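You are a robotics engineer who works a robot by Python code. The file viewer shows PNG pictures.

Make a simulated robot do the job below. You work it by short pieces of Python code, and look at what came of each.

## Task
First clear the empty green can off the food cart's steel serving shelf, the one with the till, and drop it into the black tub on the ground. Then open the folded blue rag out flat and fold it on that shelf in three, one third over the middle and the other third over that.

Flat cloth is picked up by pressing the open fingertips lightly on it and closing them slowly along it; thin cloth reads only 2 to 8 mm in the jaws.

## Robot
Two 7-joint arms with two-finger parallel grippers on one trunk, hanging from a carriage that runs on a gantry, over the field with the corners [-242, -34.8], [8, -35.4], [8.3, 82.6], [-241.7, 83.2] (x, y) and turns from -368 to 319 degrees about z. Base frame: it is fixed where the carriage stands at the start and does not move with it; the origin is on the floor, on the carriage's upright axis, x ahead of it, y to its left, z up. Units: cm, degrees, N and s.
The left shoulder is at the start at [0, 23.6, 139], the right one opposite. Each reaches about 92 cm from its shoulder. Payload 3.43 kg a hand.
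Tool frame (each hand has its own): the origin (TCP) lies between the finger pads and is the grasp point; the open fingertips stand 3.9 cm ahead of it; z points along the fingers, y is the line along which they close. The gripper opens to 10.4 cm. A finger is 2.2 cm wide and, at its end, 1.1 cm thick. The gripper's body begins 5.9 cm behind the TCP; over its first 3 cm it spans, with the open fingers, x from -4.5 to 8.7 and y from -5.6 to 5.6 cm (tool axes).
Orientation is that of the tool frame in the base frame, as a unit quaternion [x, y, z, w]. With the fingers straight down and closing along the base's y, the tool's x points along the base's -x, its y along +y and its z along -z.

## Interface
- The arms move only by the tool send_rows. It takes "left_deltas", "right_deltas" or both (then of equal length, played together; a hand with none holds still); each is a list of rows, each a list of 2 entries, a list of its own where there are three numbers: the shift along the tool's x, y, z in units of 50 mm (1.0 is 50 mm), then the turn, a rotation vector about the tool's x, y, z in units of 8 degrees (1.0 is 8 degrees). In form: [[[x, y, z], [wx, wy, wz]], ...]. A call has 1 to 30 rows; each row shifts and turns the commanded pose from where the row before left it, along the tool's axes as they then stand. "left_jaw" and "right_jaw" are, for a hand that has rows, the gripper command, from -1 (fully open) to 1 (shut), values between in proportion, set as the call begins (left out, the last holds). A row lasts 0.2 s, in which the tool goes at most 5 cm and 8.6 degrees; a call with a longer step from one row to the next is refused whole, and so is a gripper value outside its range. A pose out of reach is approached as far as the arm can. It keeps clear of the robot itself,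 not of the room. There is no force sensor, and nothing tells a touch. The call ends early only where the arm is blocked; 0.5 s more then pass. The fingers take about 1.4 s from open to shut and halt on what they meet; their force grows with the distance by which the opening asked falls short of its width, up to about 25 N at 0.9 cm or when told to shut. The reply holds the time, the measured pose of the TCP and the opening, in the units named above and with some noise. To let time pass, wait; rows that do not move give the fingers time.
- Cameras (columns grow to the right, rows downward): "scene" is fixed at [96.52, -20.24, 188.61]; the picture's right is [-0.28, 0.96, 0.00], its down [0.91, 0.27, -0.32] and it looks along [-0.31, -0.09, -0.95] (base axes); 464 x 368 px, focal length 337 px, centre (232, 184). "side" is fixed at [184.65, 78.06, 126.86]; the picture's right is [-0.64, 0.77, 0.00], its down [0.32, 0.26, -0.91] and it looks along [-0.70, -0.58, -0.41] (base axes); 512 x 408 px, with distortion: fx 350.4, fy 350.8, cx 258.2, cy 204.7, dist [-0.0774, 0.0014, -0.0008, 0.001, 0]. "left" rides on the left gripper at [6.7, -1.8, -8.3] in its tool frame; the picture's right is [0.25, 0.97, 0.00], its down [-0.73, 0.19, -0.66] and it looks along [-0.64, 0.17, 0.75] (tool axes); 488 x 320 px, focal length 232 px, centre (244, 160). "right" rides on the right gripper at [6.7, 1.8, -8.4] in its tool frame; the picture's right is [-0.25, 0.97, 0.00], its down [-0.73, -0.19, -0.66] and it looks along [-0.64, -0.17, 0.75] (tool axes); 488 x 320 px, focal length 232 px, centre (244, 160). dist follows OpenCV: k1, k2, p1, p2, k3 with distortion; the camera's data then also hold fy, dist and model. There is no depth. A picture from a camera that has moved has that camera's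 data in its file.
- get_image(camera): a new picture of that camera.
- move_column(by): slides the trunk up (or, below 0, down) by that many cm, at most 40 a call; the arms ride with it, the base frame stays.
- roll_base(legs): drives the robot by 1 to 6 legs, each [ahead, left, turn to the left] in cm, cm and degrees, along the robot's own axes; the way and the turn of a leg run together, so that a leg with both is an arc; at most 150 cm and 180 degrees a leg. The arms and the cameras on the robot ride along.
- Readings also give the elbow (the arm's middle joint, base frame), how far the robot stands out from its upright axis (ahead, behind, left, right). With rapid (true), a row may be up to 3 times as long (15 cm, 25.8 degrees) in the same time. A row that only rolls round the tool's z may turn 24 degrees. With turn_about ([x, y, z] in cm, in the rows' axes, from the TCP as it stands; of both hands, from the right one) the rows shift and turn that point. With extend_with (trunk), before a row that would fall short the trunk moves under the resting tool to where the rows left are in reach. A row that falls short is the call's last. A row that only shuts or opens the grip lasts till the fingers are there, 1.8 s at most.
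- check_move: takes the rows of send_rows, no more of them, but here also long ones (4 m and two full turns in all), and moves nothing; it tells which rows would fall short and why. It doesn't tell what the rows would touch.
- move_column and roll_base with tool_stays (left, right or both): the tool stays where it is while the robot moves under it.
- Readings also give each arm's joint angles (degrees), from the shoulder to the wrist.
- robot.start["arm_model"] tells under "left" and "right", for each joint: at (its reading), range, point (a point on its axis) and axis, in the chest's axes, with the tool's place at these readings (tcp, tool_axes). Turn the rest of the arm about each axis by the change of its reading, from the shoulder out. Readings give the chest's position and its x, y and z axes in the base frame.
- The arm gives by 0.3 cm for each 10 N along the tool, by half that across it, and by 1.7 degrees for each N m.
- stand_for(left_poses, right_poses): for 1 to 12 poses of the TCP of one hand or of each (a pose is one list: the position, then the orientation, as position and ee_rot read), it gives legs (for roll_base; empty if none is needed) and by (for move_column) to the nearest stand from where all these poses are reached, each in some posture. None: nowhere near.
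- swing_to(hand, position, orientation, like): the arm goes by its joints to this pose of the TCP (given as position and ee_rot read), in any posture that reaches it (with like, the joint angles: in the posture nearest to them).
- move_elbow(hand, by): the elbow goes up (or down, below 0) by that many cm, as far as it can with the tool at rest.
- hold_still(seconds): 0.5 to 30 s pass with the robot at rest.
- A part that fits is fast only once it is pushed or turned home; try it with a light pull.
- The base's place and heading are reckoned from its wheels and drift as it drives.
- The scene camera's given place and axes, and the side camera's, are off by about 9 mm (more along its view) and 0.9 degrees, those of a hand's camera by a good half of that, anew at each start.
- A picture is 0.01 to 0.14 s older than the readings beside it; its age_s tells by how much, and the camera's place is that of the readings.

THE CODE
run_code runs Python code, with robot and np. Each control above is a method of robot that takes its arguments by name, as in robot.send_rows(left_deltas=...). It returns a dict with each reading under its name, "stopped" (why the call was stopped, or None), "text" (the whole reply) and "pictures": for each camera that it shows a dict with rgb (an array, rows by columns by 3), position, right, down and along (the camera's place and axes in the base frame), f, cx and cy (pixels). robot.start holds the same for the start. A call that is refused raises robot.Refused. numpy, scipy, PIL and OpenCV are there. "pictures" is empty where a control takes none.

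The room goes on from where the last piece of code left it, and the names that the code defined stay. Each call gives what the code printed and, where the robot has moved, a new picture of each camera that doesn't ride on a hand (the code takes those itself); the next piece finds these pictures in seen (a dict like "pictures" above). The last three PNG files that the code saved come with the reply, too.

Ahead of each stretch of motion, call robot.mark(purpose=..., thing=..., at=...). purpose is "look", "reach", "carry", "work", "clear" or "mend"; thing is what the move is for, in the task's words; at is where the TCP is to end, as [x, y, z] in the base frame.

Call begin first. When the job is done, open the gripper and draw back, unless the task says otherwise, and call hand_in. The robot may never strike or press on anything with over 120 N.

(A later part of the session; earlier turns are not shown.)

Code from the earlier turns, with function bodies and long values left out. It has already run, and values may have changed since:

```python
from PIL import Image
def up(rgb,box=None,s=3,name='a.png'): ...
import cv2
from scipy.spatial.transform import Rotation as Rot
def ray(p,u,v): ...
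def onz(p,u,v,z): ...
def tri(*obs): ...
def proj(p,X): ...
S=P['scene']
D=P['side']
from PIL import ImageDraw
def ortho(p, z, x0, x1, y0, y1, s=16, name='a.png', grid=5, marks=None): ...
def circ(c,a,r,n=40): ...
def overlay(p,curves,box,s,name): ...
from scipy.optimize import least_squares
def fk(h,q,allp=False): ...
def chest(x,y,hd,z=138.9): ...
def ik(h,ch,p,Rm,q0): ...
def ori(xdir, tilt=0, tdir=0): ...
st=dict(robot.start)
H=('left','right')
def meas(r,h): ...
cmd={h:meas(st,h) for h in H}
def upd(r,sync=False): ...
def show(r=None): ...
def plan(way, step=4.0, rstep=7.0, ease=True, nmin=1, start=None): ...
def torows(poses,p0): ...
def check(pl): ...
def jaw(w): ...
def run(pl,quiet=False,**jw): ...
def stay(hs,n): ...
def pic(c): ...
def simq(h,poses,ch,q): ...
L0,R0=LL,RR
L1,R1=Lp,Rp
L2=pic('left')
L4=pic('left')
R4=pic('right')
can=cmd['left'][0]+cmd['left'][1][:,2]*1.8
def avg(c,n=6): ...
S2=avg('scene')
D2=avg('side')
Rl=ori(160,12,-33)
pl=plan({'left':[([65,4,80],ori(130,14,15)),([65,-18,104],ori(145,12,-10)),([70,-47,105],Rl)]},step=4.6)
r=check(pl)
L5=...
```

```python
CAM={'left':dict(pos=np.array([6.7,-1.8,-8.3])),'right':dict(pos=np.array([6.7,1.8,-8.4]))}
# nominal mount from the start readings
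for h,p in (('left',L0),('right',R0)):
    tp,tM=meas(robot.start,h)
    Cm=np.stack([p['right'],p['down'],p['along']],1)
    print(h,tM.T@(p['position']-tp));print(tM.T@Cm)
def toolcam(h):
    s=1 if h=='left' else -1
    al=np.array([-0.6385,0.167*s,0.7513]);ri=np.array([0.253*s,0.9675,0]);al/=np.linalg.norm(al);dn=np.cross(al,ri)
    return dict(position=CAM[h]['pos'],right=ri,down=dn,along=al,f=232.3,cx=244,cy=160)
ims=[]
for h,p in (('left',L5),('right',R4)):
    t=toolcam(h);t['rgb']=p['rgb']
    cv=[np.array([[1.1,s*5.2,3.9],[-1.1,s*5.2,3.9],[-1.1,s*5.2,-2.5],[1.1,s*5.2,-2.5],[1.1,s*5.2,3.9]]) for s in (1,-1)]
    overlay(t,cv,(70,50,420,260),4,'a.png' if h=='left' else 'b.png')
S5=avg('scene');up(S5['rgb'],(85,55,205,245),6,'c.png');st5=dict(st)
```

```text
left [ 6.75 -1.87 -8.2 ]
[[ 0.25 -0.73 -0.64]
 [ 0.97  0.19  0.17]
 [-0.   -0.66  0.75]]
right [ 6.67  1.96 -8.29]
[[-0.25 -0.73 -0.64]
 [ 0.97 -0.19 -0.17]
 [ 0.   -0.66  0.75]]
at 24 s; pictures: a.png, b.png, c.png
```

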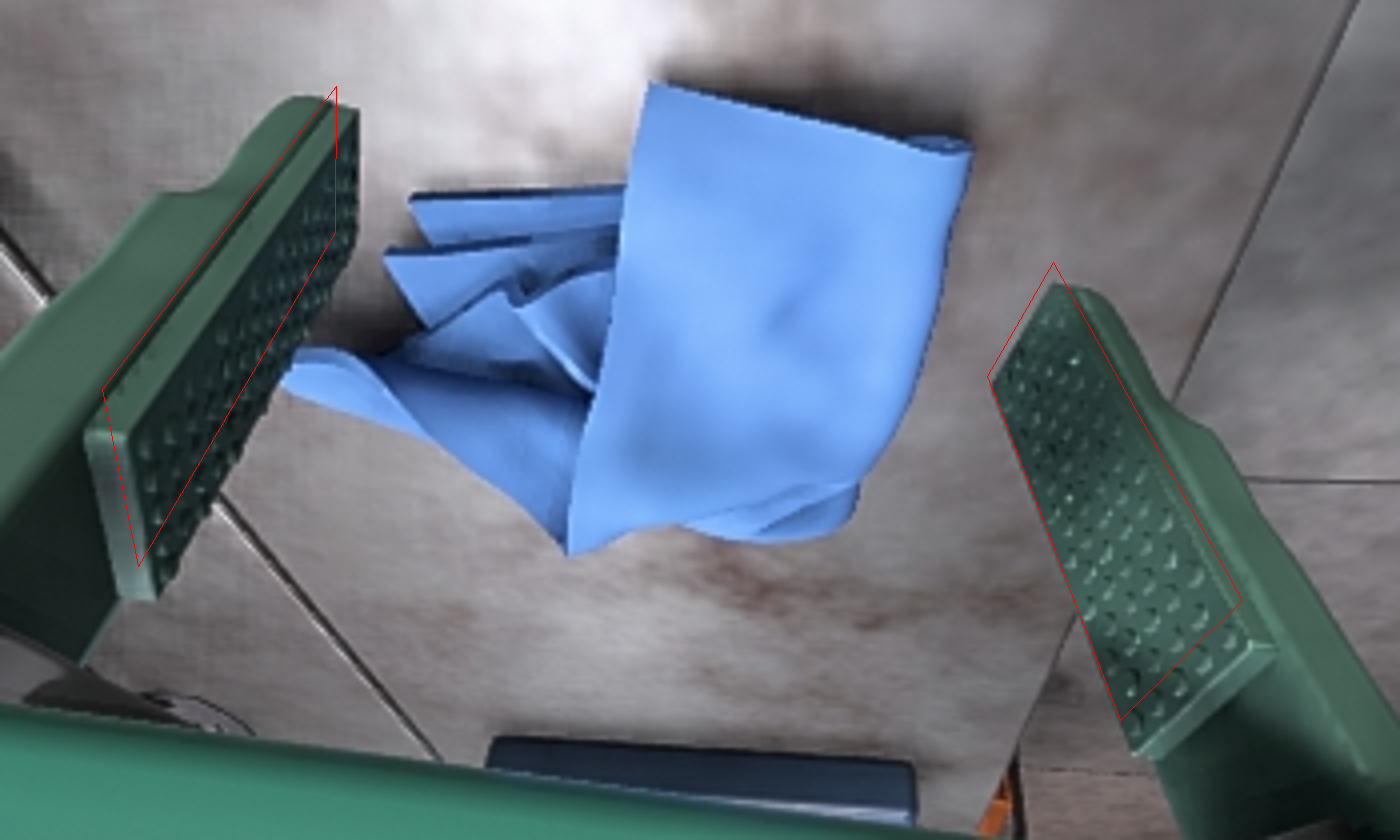

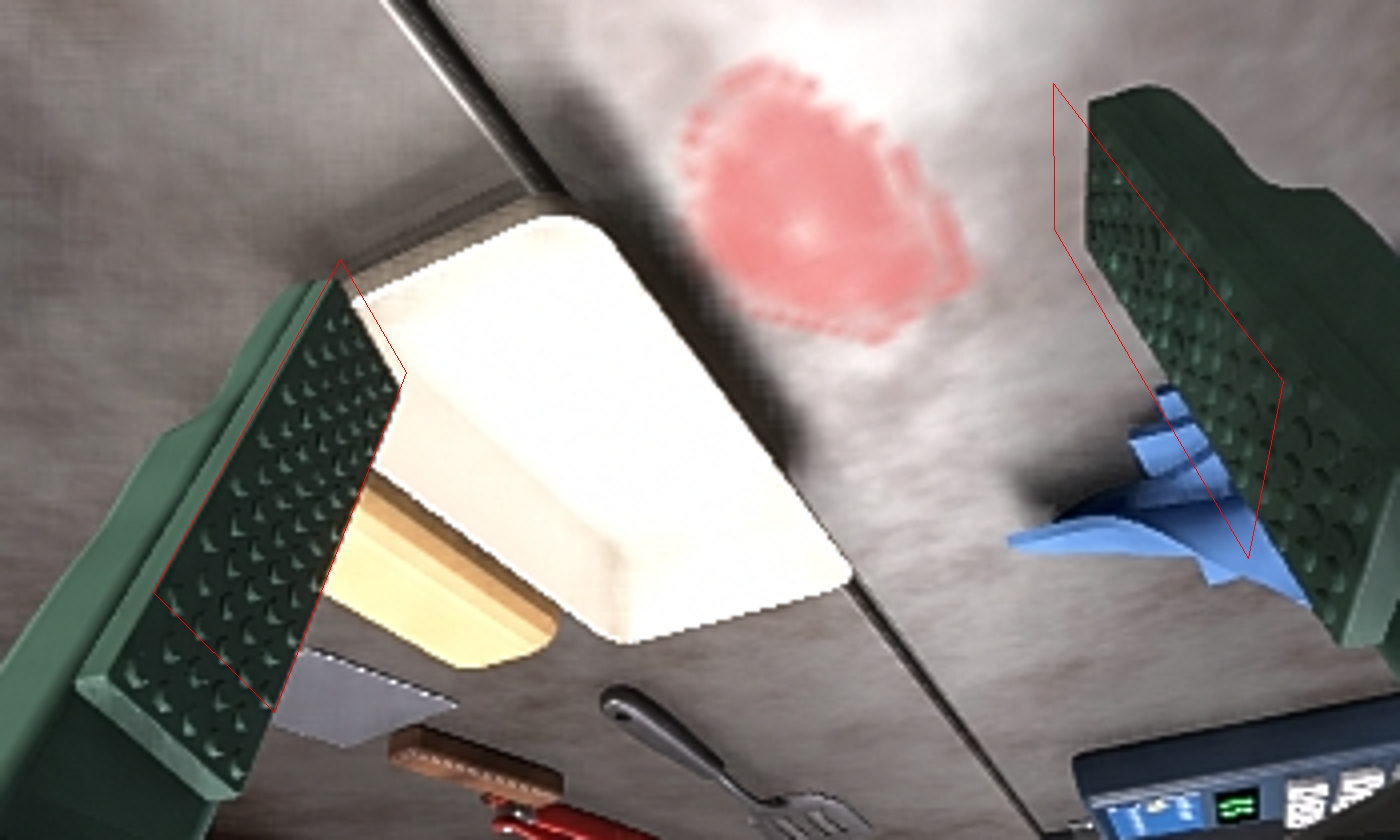

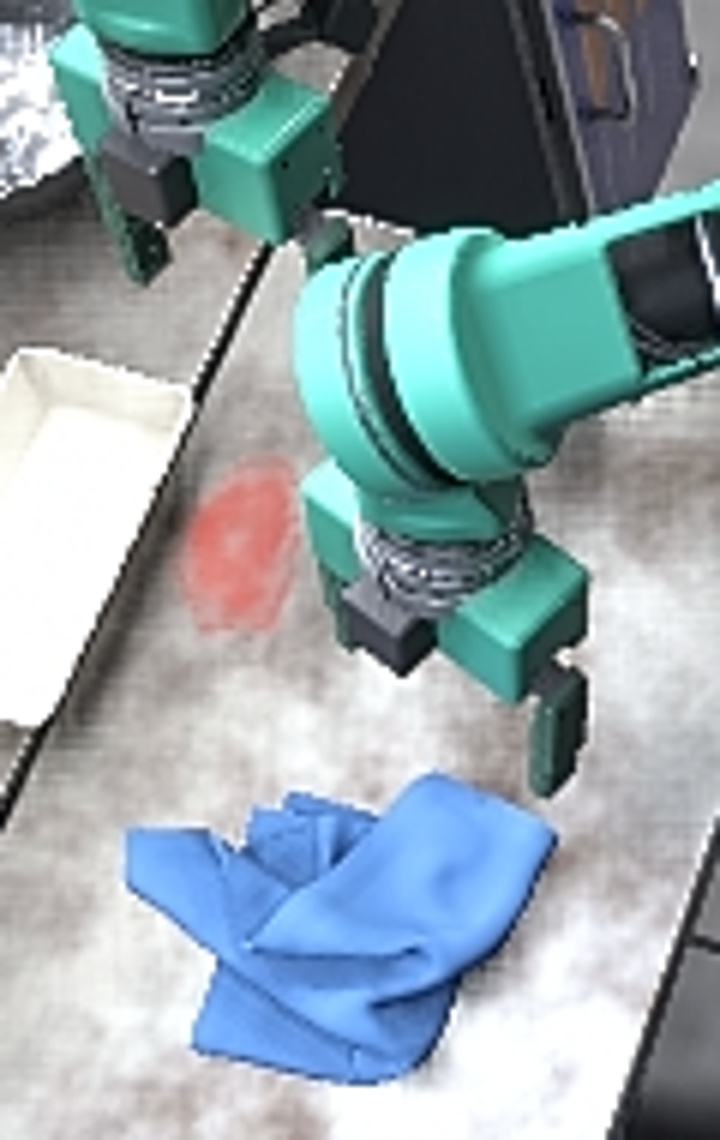

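```python
def spot(p,u,v,r=5):
    g=np.asarray(p['rgb']).astype(float).mean(2);x0,y0=int(u)-r,int(v)-r
    w=g[y0:y0+2*r+1,x0:x0+2*r+1];w=np.clip(np.median(w)*0.9-w,0,None);yy,xx=np.mgrid[:2*r+1,:2*r+1]
    return (x0+(w*xx).sum()/w.sum()+.5,y0+(w*yy).sum()/w.sum()+.5)
views={'S':(S,'scene',0),'D':(D,'side',0),'L0':(L0,'left',0),'R0':(R0,'right',0),'L1':(L1,'left',1),'R1':(R1,'right',1),'L2':(L2,'left',1),'R4':(R4,'right',1),'L5':(L5,'left',1)}
F={'stain':{'S':(123.7,145.8),'L1':(106.4,48.8),'R1':(258,30.4),'R4':(270.75,108),'R0':(157.2,230.8)},
'A':{'S':(133.25,187.25),'L1':(168.3,118.1),'R1':(323.5,72),'L2':(205.1,150.9),'L5':(172.2,99.7),'R4':(359.3,147.3)},
'B':{'S':(126.8,190),'L1':(162.6,125.7),'R1':(319.3,82),'L2':(212.9,158.9),'L5':(165.8,113.5),'R4':(352,159.3)},
'F':{'S':(117,229.5),'L1':(179.3,171.7),'R1':(339.7,122.5),'L2':(285.8,164.7),'R4':(372.5,196.25)},
'T':{'S':(105.7,193.5),'R1':(298.3,108),'R4':(321.5,185.75)},
'sc':{'S':(231.75,116),'D':(259.6,119.4),'R0':(270.4,132.8)},
'sb':{'S':(135,89.25),'R0':(76.4,172.8)},
'bar':{'S':(184.5,198.75),'L1':(130+892/7,90+379/7),'R1':(290+1018/6,288/6),'L2':(617/2.5,199/2.5)},
'f1':{'S':spot(S,410,265),'L0':spot(L0,377,23),'D':spot(D,429,362,7),'L1':spot(L1,477,68)},
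'f2':{'S':spot(S,370,346),'L0':spot(L0,310,99),'R0':spot(R0,442,82),'L1':spot(L1,409,78)},
'f3':{'S':spot(S,257,159),'R0':spot(R0,263,58)},
'f4':{'S':(273.3,233.5),'R0':(319.6,29.2)},
'f5':{'S':spot(S,442,353,4),'L0':spot(L0,367,103,4),'L1':spot(L1,460,142,4)},
}
pad={'left':[((1,-1,1),(359,110)),((-1,-1,1),(357,238)),((1,-1,0),(128,433)),((-1,-1,0),(155,597)),((1,1,1),(1052,284)),((-1,1,1),(991,387)),((1,1,0),(1255,642)),((-1,1,0),(1132,752))],
'right':[((1,-1,1),(335,280)),((-1,-1,1),(402,387)),((1,-1,0),(103,680)),((-1,-1,0),(240,797)),((1,1,1),(1089,102)),((-1,1,1),(1086,245)),((1,1,0),(1392,478)),((-1,1,0),(1343,640))]}
# fingertip ends seen by the fixed cameras: (view, hand pose, finger sign, pixel)
tips=[('S',meas(st5,'left'),1,(175.5,187.0),1),('S',meas(robot.start,'right'),-1,(222.5,45),0),('S',meas(robot.start,'right'),1,(263,55),0),('S',meas(robot.start,'left'),-1,(351,126),0),('S',meas(robot.start,'left'),1,(402,140),0),
('D',meas(robot.start,'right'),-1,(200+296/4.5,383/4.5),0),('D',meas(robot.start,'right'),1,(200+374/4.5,388/4.5),0),('D',meas(robot.start,'left'),-1,(200+468/4.5,305/4.5),0),('D',meas(robot.start,'left'),1,(200+580/4.5,310/4.5),0)]
CN=['scene','side','left','right']
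def corr(p,e):
    C=np.stack([p['right'],p['down'],p['along']],1);q=dict(p)
    q['position']=p['position']+C@e[:3];C2=C@Rot.from_rotvec(np.radians(e[3:6])).as_matrix()
    q['right'],q['down'],q['along']=C2.T;return q
def drift(X,d): # reckoned frame before the drive -> frame after it
    return Rot.from_euler('z',d[2],degrees=True).apply(X)+[d[0],d[1],0]
def camfor(name,E,d):
    p,c,late=views[name];q=corr(p,E[CN.index(c)])
    if c in H and not late:
        M=Rot.from_euler('z',d[2],degrees=True);q['position']=drift(q['position'],d)
        for k in('right','down','along'): q[k]=M.apply(q[k])
    return q
names=list(F);X0=np.array([tri(*[(views[v][0],*uv) for v,uv in F[n].items()])[0] for n in names])
def res(x,verbose=False):
    E=x[:24].reshape(4,6);d=x[24:27];w,g,zr,zt,zs=x[27:32];X=x[32:].reshape(-1,3);r=[]
    cams={v:camfor(v,E,d) for v in views}
    for n,Xi in zip(names,X):
        for v,uv in F[n].items():
            e=proj(cams[v],Xi)[0]-uv;r+=list(e/0.7)
            if verbose: print(n,v,e,end='; ')
        if n[0]=='f': r.append(Xi[2]/0.3)
        if n in('stain','sc','sb'): r.append((Xi[2]-zs)/0.1)
        if verbose: print('->',Xi)
    for h in H:
        t=corr(toolcam(h),E[CN.index(h)])
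        for (a,b,c),uv in pad[h]:
            e=proj(t,[a*w,b*g,zt if c else -zr])[0]-(np.array(uv)/4+[70,50]);r+=list(e/1.0)
            if verbose: print(e,end=' ')
    for v,(tp,tM),s,uv,late in tips:
        Xi=tp+tM@[-0.6 if v=='S' else 0,s*5.7,3.9]
        if not late: Xi=drift(Xi,d)
        e=proj(cams[v],Xi)[0]-uv;r+=list(e/1.5)
        if verbose: print('tip',v,e,end=' ')
    r+=list((E/np.array([[.7]*3+[.6]*3,[.7]*3+[.6]*3,[.35]*3+[.35]*3,[.35]*3+[.35]*3])).ravel())+list(d/[.4,.4,.4])+[(w-1.05)/.1,(g-5.2)/.08,(zr-3)/1,(zt-3.9)/.08]
    return np.array(r)
x0=np.r_[np.zeros(27),1.05,5.2,3,3.9,93.5,X0.ravel()]
sol=least_squares(res,x0,loss='soft_l1');res(sol.x,True)
E=sol.x[:24].reshape(4,6);print();print(E,sol.x[24:32])
cov=np.linalg.inv(sol.jac.T@sol.jac);print('sd',np.sqrt(np.diag(cov))[24:38])
```

```text
stain S [-0.29 -0.54]; stain L1 [0.29 1.1 ]; stain R1 [-1.68  0.01]; stain R4 [ 0.27 -0.82]; stain R0 [-0.19  0.58]; -> [ 63.25 -64.32  93.  ]
A S [-0.09 -0.21]; A L1 [-0.42  0.54]; A R1 [-0.05  0.02]; A L2 [-0.06 -0.75]; A L5 [ 0.19 -0.57]; A R4 [0.04 1.47]; -> [ 75.14 -56.52  93.27]
B S [0.43 0.25]; B L1 [-0.06  0.27]; B R1 [-0.11  0.4 ]; B L2 [-0.04 -0.82]; B L5 [-0.31 -0.45]; B R4 [0.24 0.52]; -> [ 76.61 -57.69  93.67]
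F S [0.52 0.47]; F L1 [-0.25  0.42]; F R1 [0.19 0.06]; F L2 [-0.48 -0.16]; F R4 [-0.15  0.09]; -> [ 88.33 -55.84  94.35]
T S [0.39 0.33]; T R1 [-0.29 -0.4 ]; T R4 [-0.    0.44]; -> [ 79.47 -62.71  94.8 ]
sc S [-0.22 -0.35]; sc D [0.63 0.61]; sc R0 [0.05 0.19]; -> [ 44.63 -35.04  92.99]
sb S [-0.28 -0.26]; sb R0 [ 0.17 -0.09]; -> [ 43.53 -68.07  93.  ]
bar S [ 0.52 -0.61]; bar L1 [0.36 0.57]; bar R1 [-0.44 -0.28]; bar L2 [0.09 0.09]; -> [ 75.7  -39.37  99.44]
f1 S [-0.23  0.26]; f1 L0 [-3.08  0.74]; f1 D [-0.19  0.31]; f1 L1 [  6.5  -76.63]; -> [56.82 66.96  0.02]
f2 S [ 0.89 -0.34]; f2 L0 [-0.41  0.  ]; f2 R0 [ 0.2 -1.3]; f2 L1 [-5.53  6.71]; -> [101.72  52.6    0.03]
f3 S [-25.2   53.09]; f3 R0 [  0.2  -23.32]; -> [ 54.11 -33.25   0.12]
f4 S [ 0.26 -0.27]; f4 R0 [-0.07  0.25]; -> [59.18 -7.77 -0.04]
f5 S [-0.27  0.55]; f5 L0 [-2.08  0.36]; f5 L1 [  7.18 -63.78]; -> [96.08 86.91 -0.02]
[ 0.58 -0.78] [-0.01  0.25] [-0.18  0.45] [ 0.13 -0.61] [ 0.75 -0.29] [ 0.41 -0.4 ] [-1.27  1.07] [0.22 0.27] [ 0.22 -0.45] [-0.29  0.39] [0.93 0.21] [-0.52 -0.56] [ 0.31 -0.22] [ 0.28 -0.09] [ 0.39 -1.06] [-1.45  2.12] tip S [ 0.18 -1.39] tip S [ 0.37 -0.6 ] tip S [-1.26 -0.68] tip S [-0.99  2.16] tip S [-0.63  1.98] tip D [ 0.56 -0.75] tip D [ 0.45 -0.81] tip D [-1.74 -0.9 ] tip D [-2.47 -1.36] 
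[[ 0.85 -0.15  1.23 -0.66 -0.3   0.99]
 [-0.54 -0.01 -0.27 -0.16  0.02  1.46]
 [-0.17 -0.03 -0.55  0.13  0.04 -0.58]
 [-0.11 -0.29  0.51  0.17 -0.17 -0.48]] [ 2.23  2.25 -1.95  1.05  5.27  3.01  3.86 93.  ]
sd [0.58 0.64 0.52 0.02 0.06 0.11 0.09 0.2  0.14 0.08 0.2  0.09 0.07 0.16]
at 24 s; pictures: none, as the robot has not moved
```

```python
del F['f3'];del F['f1']['L1'];del F['f5']['L1'];u2=F['f2'].pop('L1')
names=list(F);X0=np.array([tri(*[(views[v][0],*uv) for v,uv in F[n].items()])[0] for n in names])
x0=np.r_[np.zeros(27),1.05,5.2,3,3.9,93.5,X0.ravel()]
sol=least_squares(res,x0,loss='soft_l1');res(sol.x,True)
E=sol.x[:24].reshape(4,6);print();print(E,sol.x[24:32])
cov=np.linalg.inv(sol.jac.T@sol.jac);print('sd',np.sqrt(np.diag(cov))[24:38])
X=sol.x[32:].reshape(-1,3)
for n,Xi in zip(names,X):
    if n[0]=='f': print(n,proj(camfor('L1',E,sol.x[24:27]),Xi))
print(u2,spot(L1,477,68),spot(L1,460,142,4))
```

```text
stain S [ 0.61 -0.44]; stain L1 [0.12 1.32]; stain R1 [-1.81  0.11]; stain R4 [ 0.23 -0.52]; stain R0 [-0.26  0.37]; -> [ 63.29 -64.33  93.02]
A S [-0.13 -0.21]; A L1 [-0.31  0.36]; A R1 [-0.08 -0.13]; A L2 [ 0.06 -0.85]; A L5 [ 0.05 -0.42]; A R4 [0.11 1.53]; -> [ 75.12 -56.51  93.34]
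B S [0.32 0.09]; B L1 [0.07 0.1 ]; B R1 [-0.18  0.25]; B L2 [ 0.1  -0.96]; B L5 [-0.41 -0.3 ]; B R4 [0.26 0.56]; -> [ 76.59 -57.67  93.74]
F S [-0.55 -0.03]; F L1 [0.09 0.24]; F R1 [ 0.2  -0.05]; F L2 [-0.27 -0.41]; F R4 [-0.04  0.17]; -> [ 88.3  -55.81  94.45]
T S [0.14 0.25]; T R1 [-0.24 -0.36]; T R4 [0.05 0.31]; -> [ 79.6  -62.69  94.77]
sc S [ 0.01 -0.35]; sc D [0.1  0.38]; sc R0 [0.03 0.15]; -> [ 43.77 -35.68  93.02]
sb S [-0.02  0.25]; sb R0 [-0.05 -0.1 ]; -> [ 43.72 -68.72  93.04]
bar S [0.25 0.54]; bar L1 [0.64 0.25]; bar R1 [-0.24 -0.32]; bar L2 [-0.11  0.27]; -> [ 75.68 -39.36  99.54]
f1 S [ 0.   -0.07]; f1 L0 [0.11 0.13]; f1 D [-0.09 -0.04]; -> [52.56 68.33 -0.04]
f2 S [-0.01  0.13]; f2 L0 [-0.31  0.22]; f2 R0 [ 0.05 -0.51]; -> [98.69 54.03  0.03]
f4 S [-0.89  0.24]; f4 R0 [ 0.33 -0.31]; -> [57.4  -7.69  0.03]
f5 S [ 0.15 -0.19]; f5 L0 [-0.18  0.18]; -> [91.54 89.19 -0.03]
[ 0.21 -0.69] [-0.2   0.39] [-0.32  1.08] [ 0.28 -0.15] [ 0.85 -0.78] [ 0.52 -0.81] [-1.17  0.66] [ 0.36 -0.14] [ 0.1  -0.43] [-0.37  0.43] [1.13 0.26] [-0.3  -0.57] [ 0.31 -0.26] [ 0.25 -0.1 ] [ 0.3  -1.08] [-1.58  2.  ] tip S [ 0.26 -0.27] tip S [ 0.84 -0.1 ] tip S [-1.09 -0.38] tip S [-0.2   0.31] tip S [-0.76 -0.4 ] tip D [-0.02 -0.63] tip D [ 0.12 -0.38] tip D [ 0.32 -0.09] tip D [-0.2  -0.08] 
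[[ 0.43 -0.09  0.89 -0.19 -0.03 -0.39]
 [ 0.11  0.08  0.12 -0.08  0.21  0.21]
 [-0.15 -0.07 -0.56 -0.05 -0.04 -0.4 ]
 [-0.13 -0.3   0.49  0.09 -0.12 -0.45]] [ 0.16  0.2  -0.08  1.05  5.28  3.01  3.86 93.03]
sd [0.26 0.3  0.22 0.02 0.05 0.11 0.09 0.18 0.14 0.08 0.18 0.09 0.07 0.16]
f1 [[494.4  -21.45]]
f2 [[409.5   78.44]]
f4 [[323.15 -18.92]]
f5 [[477.54  69.16]]
(np.float64(409.519692792438), np.float64(78.03446238676645)) (np.float64(477.36038961038963), np.float64(68.82276546982429)) (np.float64(460.22488509520684), np.float64(142.3360691617422))
at 24 s; pictures: none, as the robot has not moved
```

```python
ZS=93.03
def cor(p,c): return corr(p,E[CN.index(c)])
def cpic(c,n=4):
    ps=[pic(c) for i in range(n)];p=dict(ps[-1]);p['rgb']=np.mean([q['rgb'] for q in ps],0).round().astype(np.uint8)
    for k in('position','right','down','along'): p[k]=np.mean([q[k] for q in ps],0)
    return cor(p,c)
def ortho(p,z,x0,x1,y0,y1,s=16,name='a.png',grid=5,marks=None,gain=1):
    xs=x0+(np.arange(int((x1-x0)*s))+.5)/s;ys=y0+(np.arange(int((y1-y0)*s))+.5)/s
    X,Y=np.meshgrid(xs,ys,indexing='ij')
    pts=np.stack([X.ravel(),Y.ravel(),np.full(X.size,z)],1)
    uv=(proj(p,pts)-0.5).astype(np.float32)
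    uv[((pts-p['position'])@p['along'])<=0]=-10
    im=cv2.remap(np.asarray(p['rgb']).astype(np.uint8),uv[:,0].reshape(X.shape),uv[:,1].reshape(X.shape),cv2.INTER_CUBIC)
    I=Image.fromarray(im);d=ImageDraw.Draw(I)
    if grid:
        for x in range(int(np.ceil(x0/grid))*grid,int(x1)+1,grid):
            d.text((2,(x-x0)*s-5),str(x),fill=(200,0,0))
            for y in range(int(np.ceil(y0/grid))*grid,int(y1)+1,grid):
                u,v=(y-y0)*s,(x-x0)*s
                d.line([u-3,v,u+3,v],fill=(255,0,0));d.line([u,v-3,u,v+3],fill=(255,0,0))
        for y in range(int(np.ceil(y0/grid))*grid,int(y1)+1,grid): d.text(((y-y0)*s-8,2),str(y),fill=(200,0,0))
    for m in (marks or []):
        u,v=(m[1]-y0)*s,(m[0]-x0)*s; d.ellipse([u-4,v-4,u+4,v+4],outline=(255,255,0))
    if name: I.save(name)
    return I
Sc=cpic('scene',6);Lc=cpic('left');Rc=cpic('right');Dc=cpic('side',6)
s6=lambda u,v:(Sc,85+u/6,55+v/6)
l6=lambda u,v:(Lc,130+u/6,50+v/6)
print('D',tri(s6(428,770),l6(614,122)))
print('loop',tri(s6(558,830),l6(1100,222)))
print('peak',tri(s6(245,948),l6(492,835)))
print('ridge',tri(s6(208,829),l6(160,527)))
print('D early',tri((cor(L1,'left'),130+485/7,90+114/7),(cor(R1,'right'),290+425/6,245/6)))
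up(Rc['rgb'],(300,80,488,220),6,'a.png')
up(R0['rgb'],(185,230,290,290),11,'b.png')
up(Sc['rgb'],(98,175,186,243),13,'c.png')
```

```text
D (array([ 72.12, -50.06,  93.56]), [0.24, 0.24])
loop (array([ 73.37, -42.91,  94.41]), [0.04, 0.04])
peak (array([ 83.77, -53.32,  98.61]), [0.21, 0.21])
ridge (array([ 78.43, -58.68,  95.59]), [0.07, 0.07])
D early (array([ 71.89, -50.2 ,  93.98]), [0.04, 0.04])
at 24 s; pictures: a.png, b.png, c.png
```

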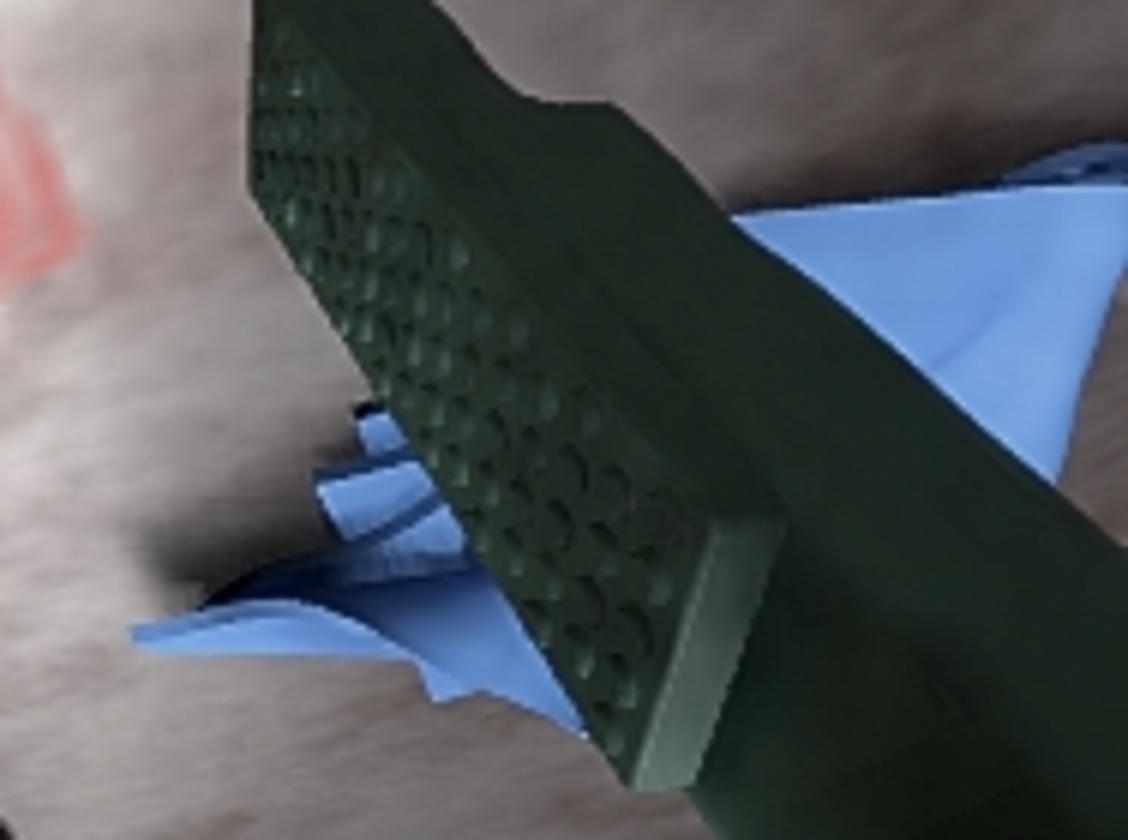

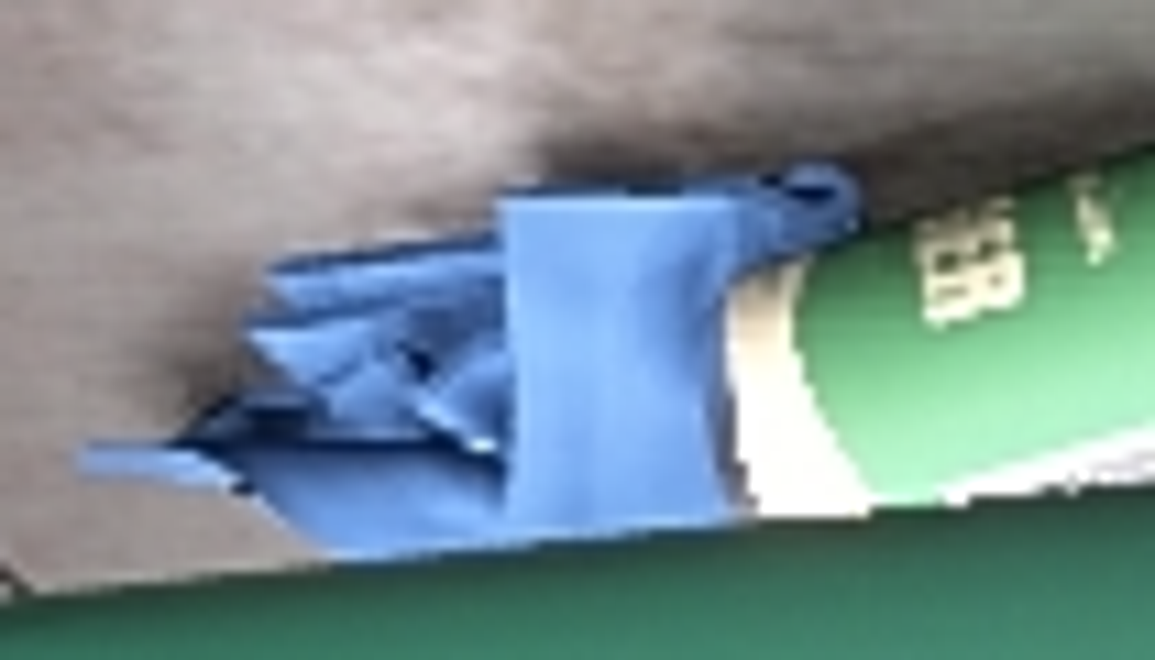

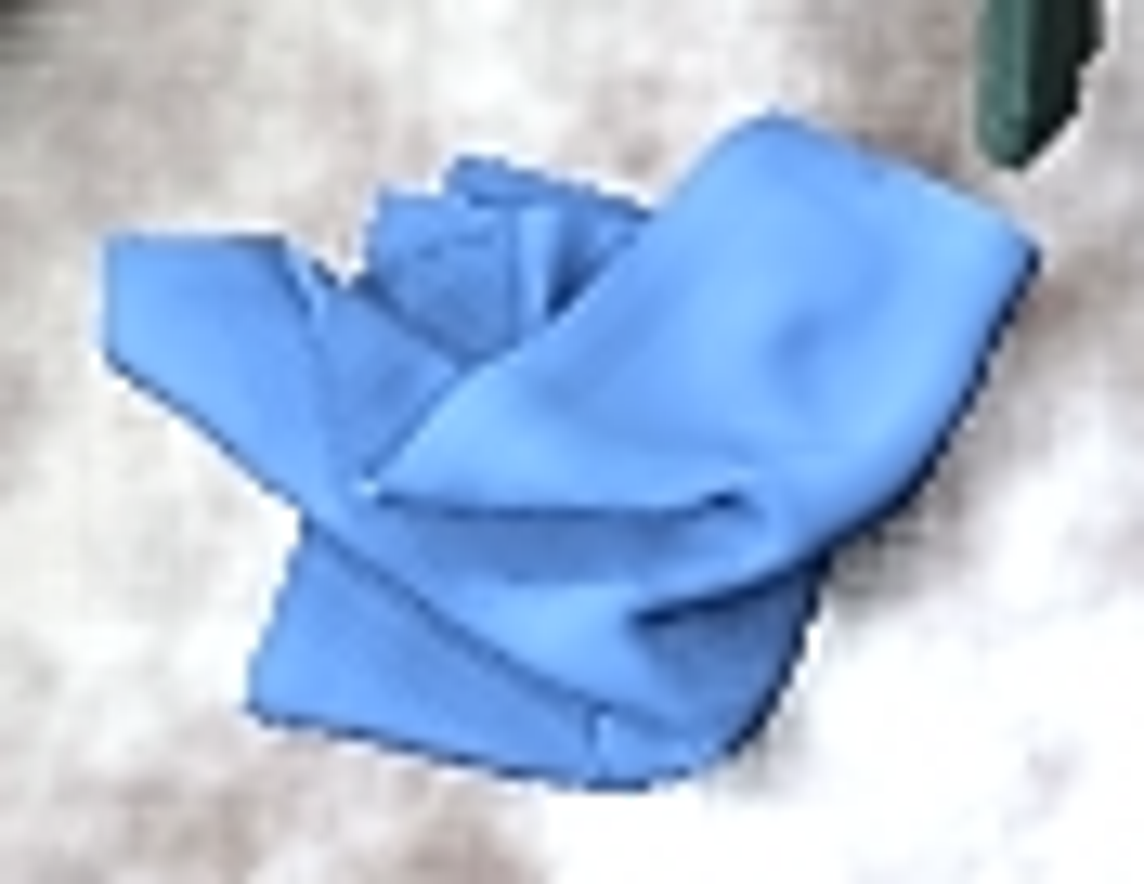

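```python
def tcp_for(Pc,M):
    # TCP such that the lowest edge of the fingertips is at Pc
    sx=1.05*np.sign(-M[2,0]) if abs(M[2,0])>0.02 else 0
    return np.array(Pc,float)-M@np.array([sx,0,3.9])
def fingers(p,M,w):
    return [np.array([p+M@[a*1.05,s*(w/2+b),3.9] for a,b in((1,0),(-1,0),(-1,1.1),(1,1.1),(1,0))]) for s in(1,-1)]
Rg=ori(169,12,-11);Pc=np.array([72.75,-48.85,ZS+0.05]);Gp=tcp_for(Pc,Rg)
pl=plan({'left':[(Gp+[-0.3,0,3.0],Rg)]},step=2.0)
r=check(pl);check(plan({'left':[(Gp+[-0.3,0,3.0],Rg),(Gp,Rg)]}))
if 'every row is in reach' in r['text']:
    robot.mark(purpose='reach',thing='corner of the blue rag',at=Gp.tolist())
    run(pl,left=4.4)
    L6=cpic('left');overlay(L6,fingers(Gp,Rg,4.4)+[np.array([[72,-50.15,93.8]])],(120,30,370,220),5,'a.png')
```

```text
3 rows: every row is in reach
3 rows: every row is in reach
t 25.7 stopped None base [7.19, -32.65, -12.1] chest [7.04, -32.51, 121.55]
  left [ 72.9  -49.07  99.95] err [ 0.24 -0.18 -0.16] 0.2 open 4.39 q [-22.6, 66.5, 6.7, 32.9, 135.9, 117.1, 163.6] elb [37.95, -27.05, 113.81]
  right [ 54.61 -63.87 105.89] err [-0.07 -0.06 -0.05] 0.0 open 10.41 q [-3.1, 2.5, 75.3, 52.0, 106.7, 162.4, 110.1] elb [19.48, -57.82, 105.51]
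at 26 s; pictures: scene, side, a.png
```

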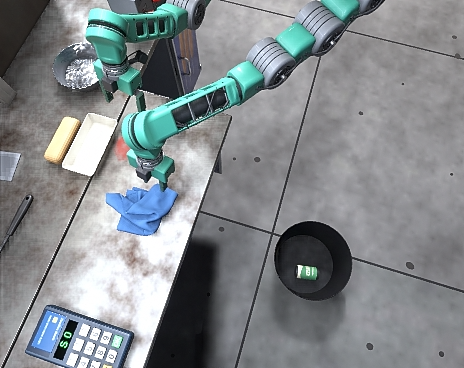

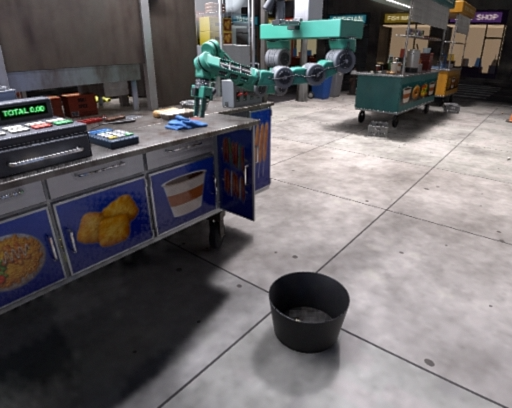

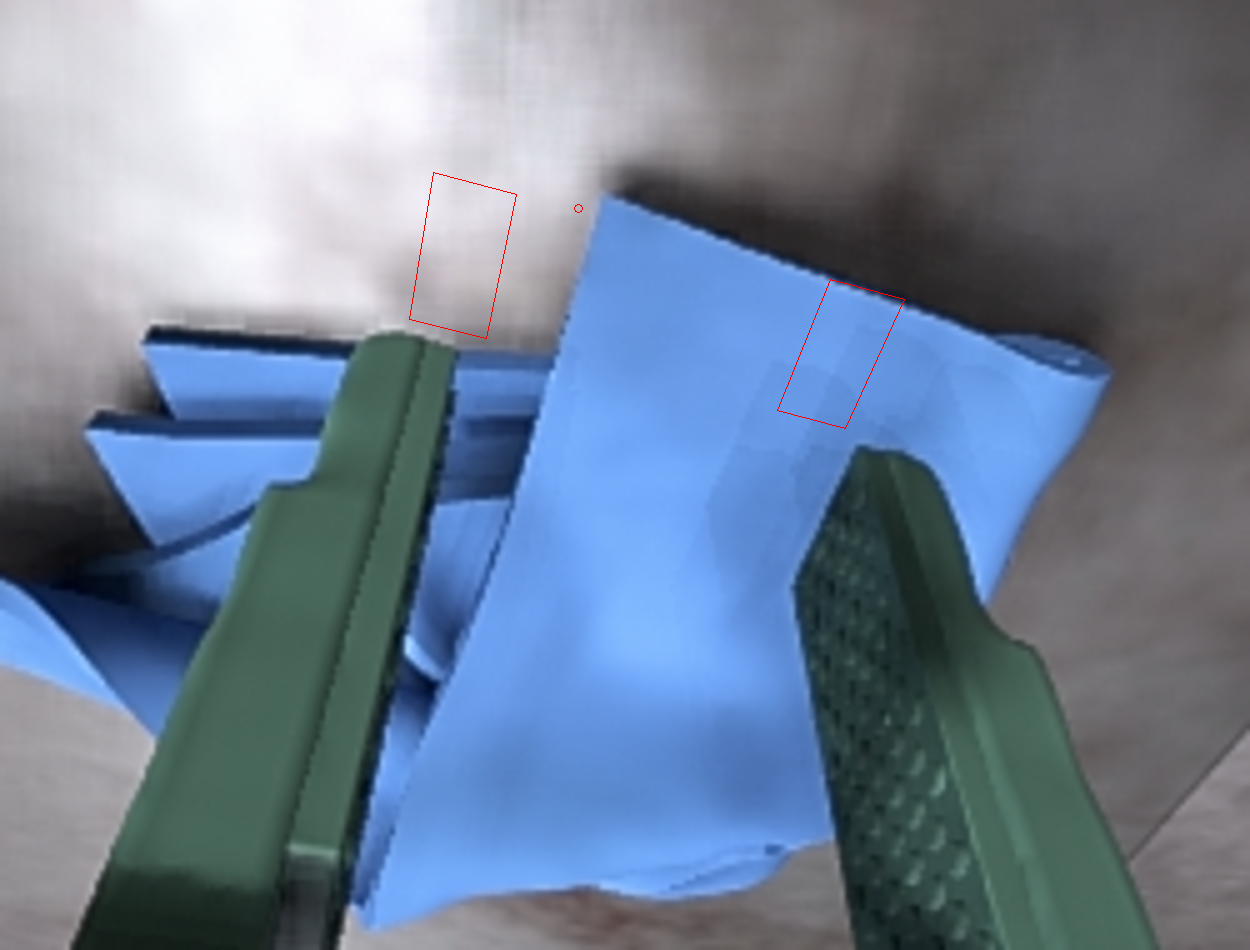

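```python
print('D',tri(l6(614,122),(L6,120+602/5,30+194/5),s6(428,770)),tri(l6(614,122),(L6,120+602/5,30+194/5)))
upd(st,True)
Pc=np.array([72.7,-48.5,ZS+0.1]);Gp=tcp_for(Pc,Rg)
run(plan({'left':[(Gp,Rg)]},step=1.0))
L7=cpic('left');up(L7['rgb'],(120,30,370,220),5,'a.png')
```

```text
D (array([ 72.07, -50.01,  93.5 ]), [0.17, 0.16, 0.31]) (array([ 72.26, -49.9 ,  93.09]), [0.05, 0.05])
t 26.8 stopped None base [7.2, -32.65, -12.1] chest [7.05, -32.51, 121.56]
  left [ 72.9  -48.44  97.05] err [-0.01  0.1  -0.11] 0.2 open 4.39 q [-22.2, 64.0, 5.9, 34.5, 137.5, 114.4, 164.8] elb [37.62, -26.83, 112.52]
  right [ 54.62 -63.87 105.89] err [0.01 0.   0.  ] 0.0 open 10.41 q [-3.1, 2.5, 75.3, 52.0, 106.7, 162.4, 110.1] elb [19.48, -57.82, 105.51]
at 27 s; pictures: scene, side, a.png
```

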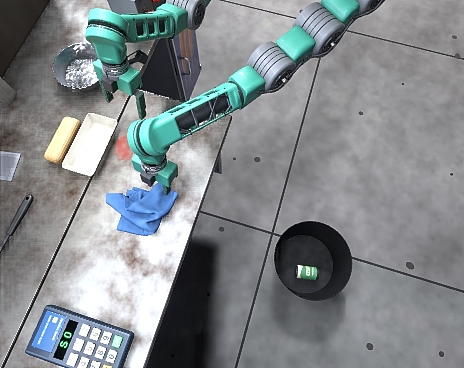

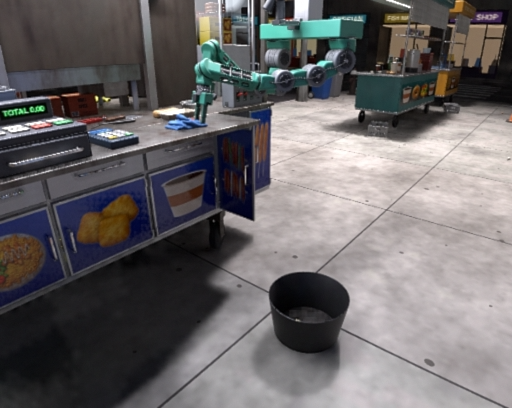

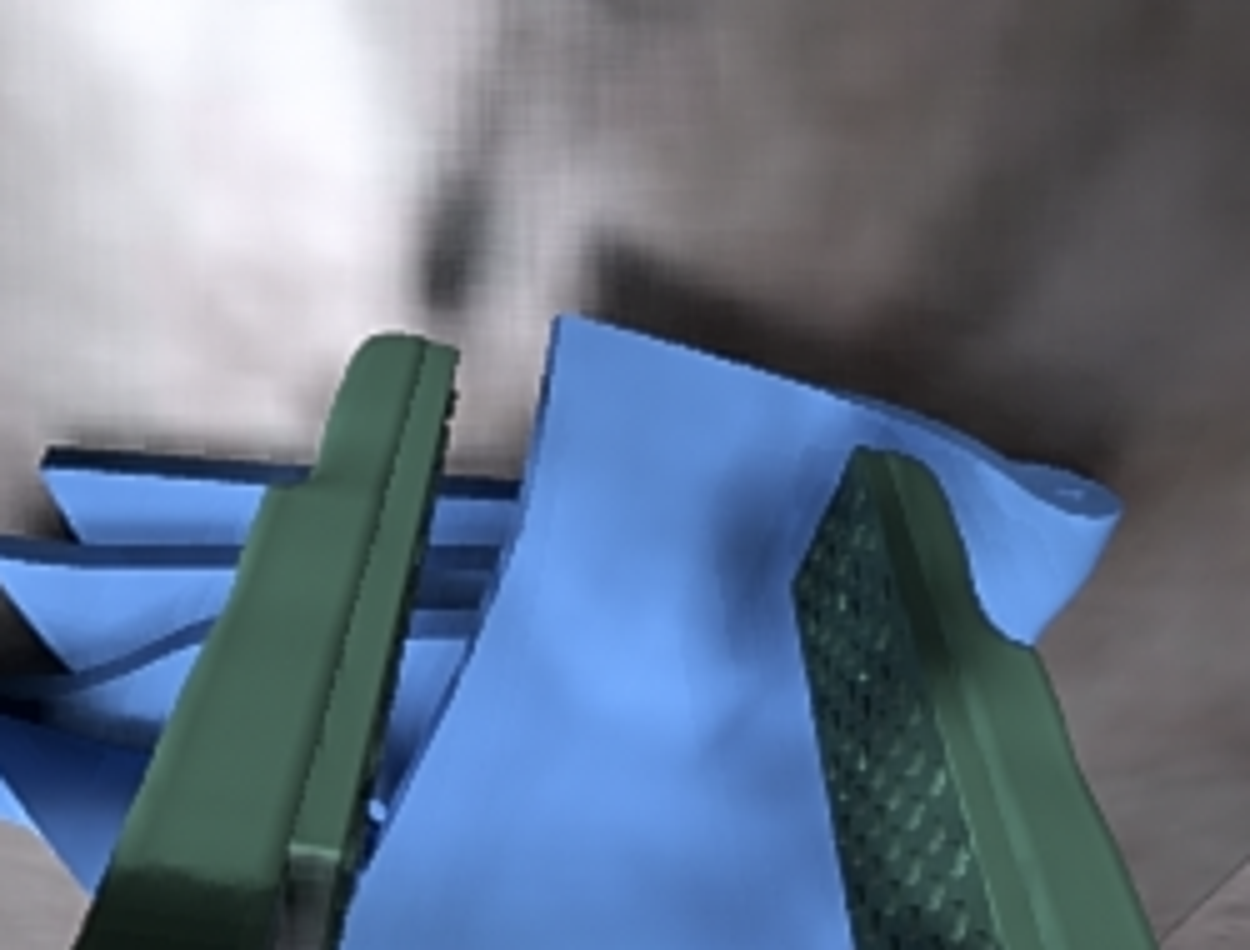

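```python
c5=lambda p,u,v:(p,120+u/5,30+v/5)
print('A top',tri((Lc,172.2,99.7),c5(L6,141,343),c5(L7,40,468)),tri((Sc,133.25,187.25),c5(L6,141,343),c5(L7,40,468)),tri((cor(L2,'left'),205.1,150.9),c5(L6,141,343),c5(L7,40,468)),tri((cor(R4,'right'),359.3,147.3),c5(L6,141,343),c5(L7,40,468)))
print('A bottom',tri(c5(L6,150,325),c5(L7,48,447)))
print('D',tri(c5(L6,602,194),c5(L7,562,313)))
p,M=meas(st,'left');print([f[:4] for f in fingers(p,M,4.39)])
for z in(93.0,92.7,92.4): print(z,onz(L7,120+447/5,30+285/5,z))
up(L7['rgb'],None,2.5,'a.png')
Sc2=cpic('scene');overlay(Sc2,fingers(p,M,4.39),(120,150,200,220),12,'b.png')
```

```text
A top (array([ 74.88, -56.36,  93.71]), [0.05, 0.04, 0.03]) (array([ 75.16, -56.52,  93.39]), [0.1, 0.06, 0.08]) (array([ 75.11, -56.54,  93.47]), [0.02, 0.06, 0.04]) (array([ 75.08, -56.53,  93.35]), [0.19, 0.04, 0.15])
A bottom (array([ 74.45, -56.13,  93.77]), [0.0, 0.0])
D (array([ 72.36, -49.82,  92.87]), [0.09, 0.09])
[array([[ 73.09, -46.24,  93.02],
       [ 75.11, -46.62,  93.45],
       [ 75.32, -45.54,  93.45],
       [ 73.3 , -45.16,  93.02]]), array([[ 72.27, -50.55,  93.01],
       [ 74.29, -50.93,  93.45],
       [ 74.08, -52.01,  93.44],
       [ 72.06, -51.63,  93.01]])]
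93.0 [ 72.05 -51.06  93.  ]
92.7 [ 72.27 -51.11  92.7 ]
92.4 [ 72.49 -51.17  92.4 ]
at 27 s; pictures: a.png, b.png
```

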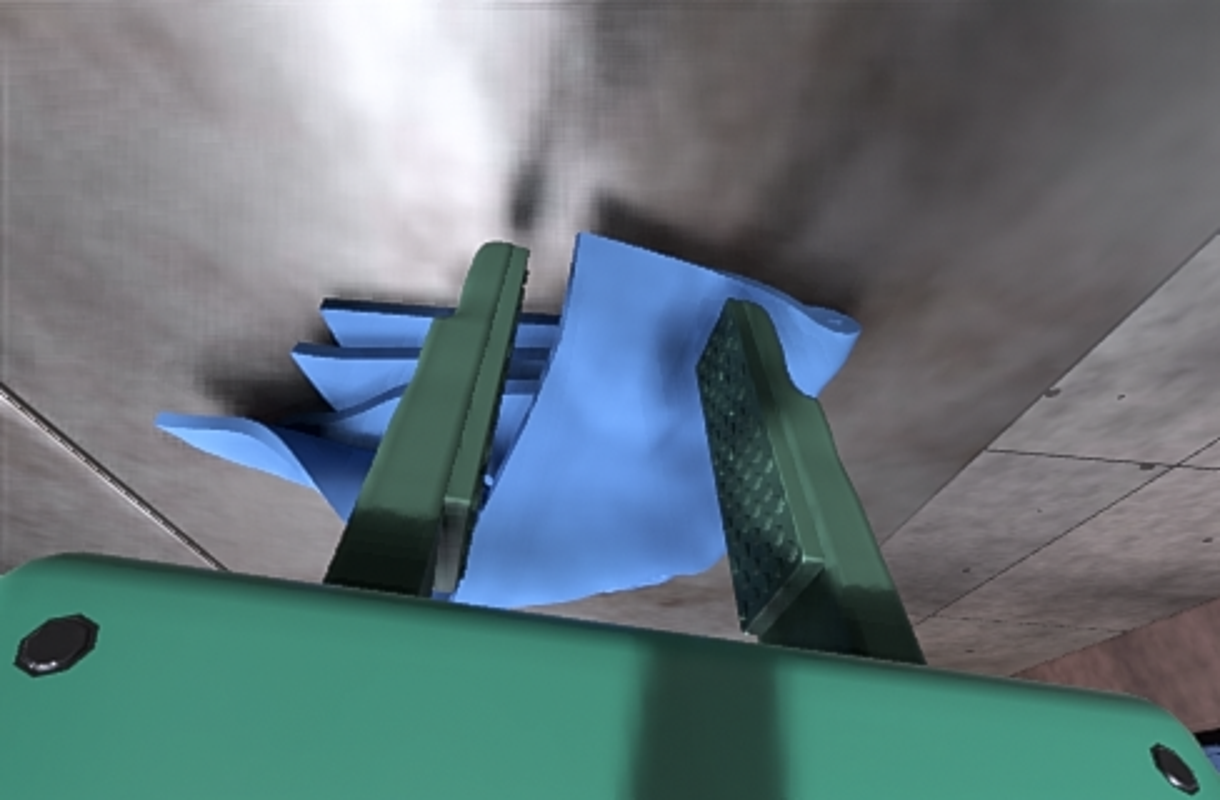

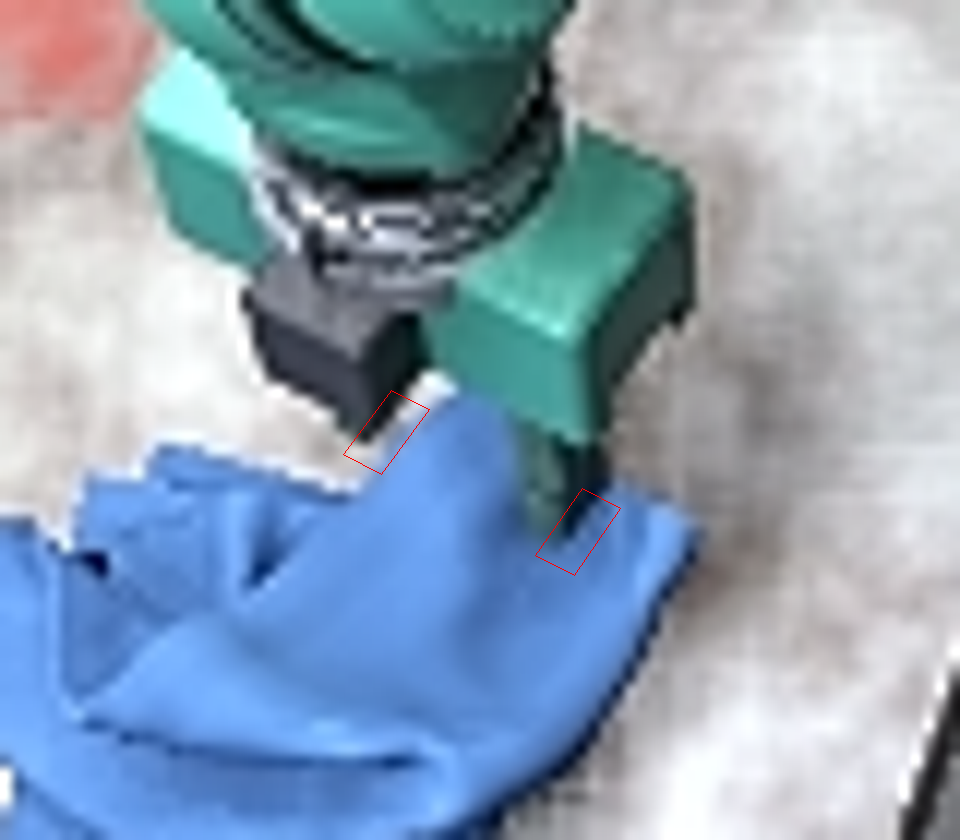

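```python
tl=corr(toolcam('left'),E[2]);tl['rgb']=L7['rgb']
overlay(tl,fingers(np.zeros(3),np.eye(3),4.39),(120,30,370,260),5,'a.png')
# pad corners at this opening: solve y,z with x=+-1.05
for nm,x,uv in [('-y tip +x',1.05,(458,350)),('+y tip +x',1.05,(858,449)),('+y tip -x',-1.05,(794,585)),('-y rear +x',1.05,(335,850))]:
    o,d=ray(tl,120+uv[0]/5,30+uv[1]/5);print(nm,o+d*(x-o[0])/d[0])
for nm,x,uv in [('+y rear +x',1.05,(803,558)),('+y rear -x',-1.05,(742,628))]:
    o,d=ray(tl,uv[0]/2.5,uv[1]/2.5);print(nm,o+d*(x-o[0])/d[0])
# at 6.7 cm on the can
for nm,x,uv in [('-y tip +x',1.05,(473,228)),('+y rear +x',1.05,(858,552)),('+y rear -x',-1.05,(799,615)),('-y rear +x',1.05,(390,468))]:
    o,d=ray(tl,uv[0]/2.5,uv[1]/2.5);print('can',nm,o+d*(x-o[0])/d[0])
print(L7['position'],p+M@tl['position'])
```

```text
-y tip +x [ 1.05 -2.29  2.67]
+y tip +x [1.05 2.26 2.62]
+y tip -x [-1.05  2.3   2.75]
-y rear +x [ 1.05 -2.32 -4.05]
+y rear +x [ 1.05  2.28 -4.09]
+y rear -x [-1.05  2.29 -4.06]
can -y tip +x [ 1.05 -3.54  3.04]
can +y rear +x [ 1.05  3.22 -3.82]
can +y rear -x [-1.05  3.4  -3.67]
can -y rear +x [ 1.05 -3.35 -3.76]
[ 63.84 -48.95 104.3 ] [ 63.96 -48.83 104.09]
at 27 s; pictures: a.png
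```

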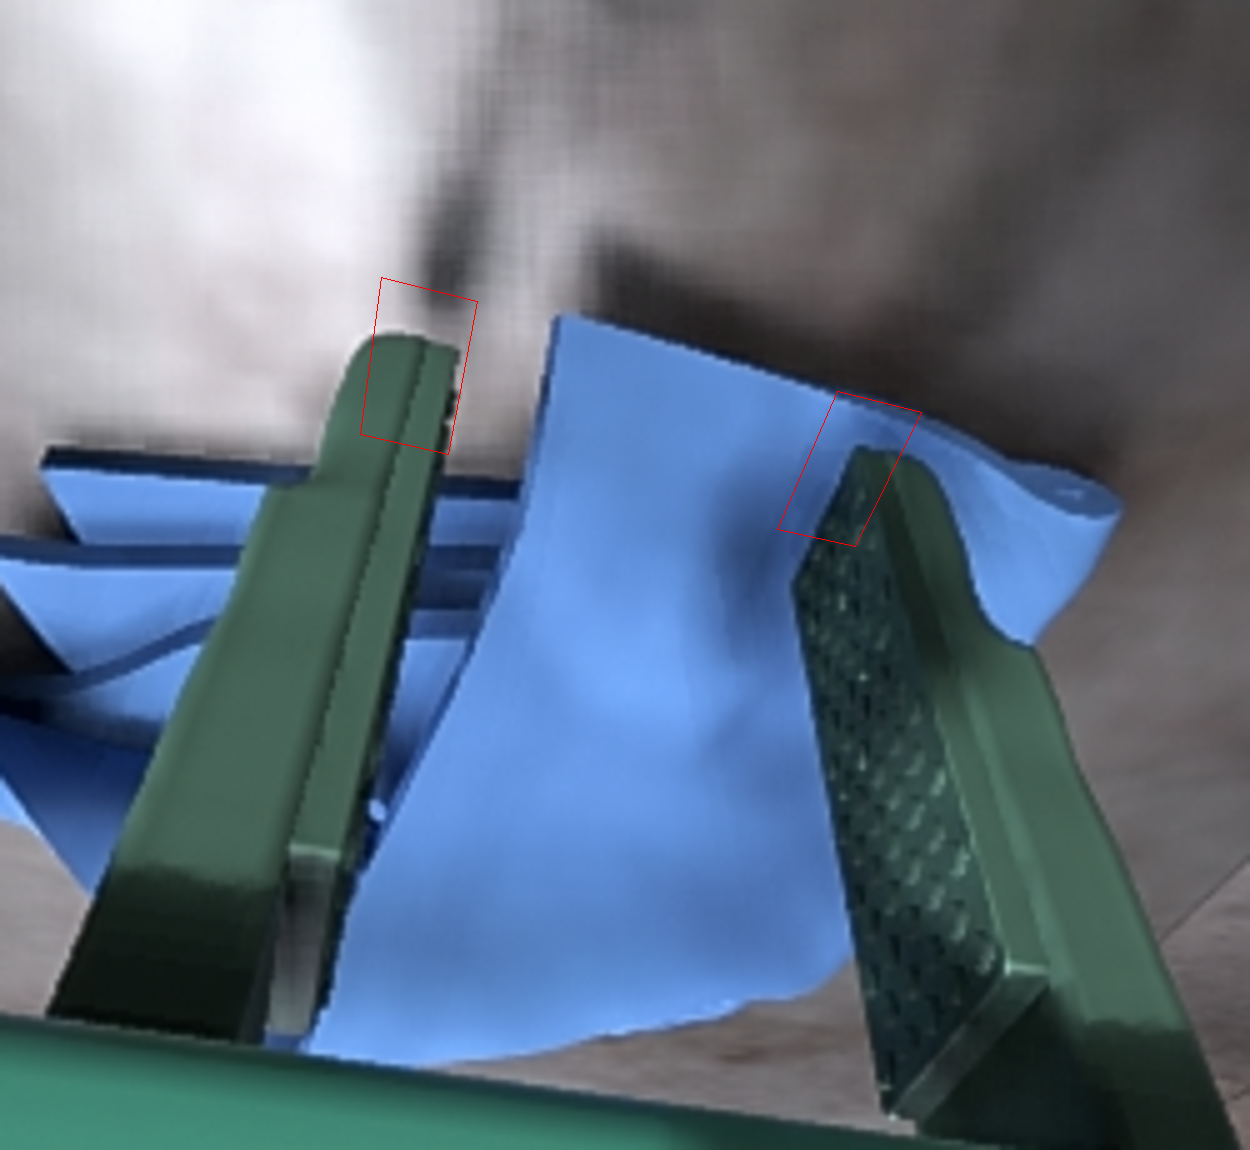

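```python
def tipz(w): 
    c=10.4-w; return 3.86-(0.225*c-0.0072*c*c)
def tcp_for(Pc,M,w):
    sx=1.05*np.sign(-M[2,0]) if abs(M[2,0])>0.02 else 0
    return np.array(Pc,float)-M@np.array([sx,0,tipz(w)])
def fingers(p,M,w):
    return [np.array([p+M@[a*1.05,s*(w/2+b),tipz(w)] for a,b in((1,0),(-1,0),(-1,1.1),(1,1.1),(1,0))]) for s in(1,-1)]
Gp=tcp_for([72.65,-48.5,ZS+0.05],Rg,4.4);print(Gp)
run(plan({'left':[(Gp,Rg)]},step=0.7))
L8=cpic('left');up(L8['rgb'],(120,30,370,220),5,'a.png')
```

```text
[ 73.09 -48.59  96.01]
t 27.6 stopped None base [7.2, -32.65, -12.1] chest [7.07, -32.52, 121.57]
  left [ 73.15 -48.56  96.24] err [0.06 0.03 0.23] 0.4 open 4.33 q [-22.2, 64.6, 4.7, 33.8, 138.4, 112.4, 165.9] elb [37.45, -26.84, 112.24]
  right [ 54.65 -63.88 105.91] err [ 0.04 -0.01  0.02] 0.1 open 10.41 q [-3.1, 2.5, 75.3, 52.0, 106.7, 162.3, 110.1] elb [19.48, -57.82, 105.51]
at 28 s; pictures: scene, side, a.png
```

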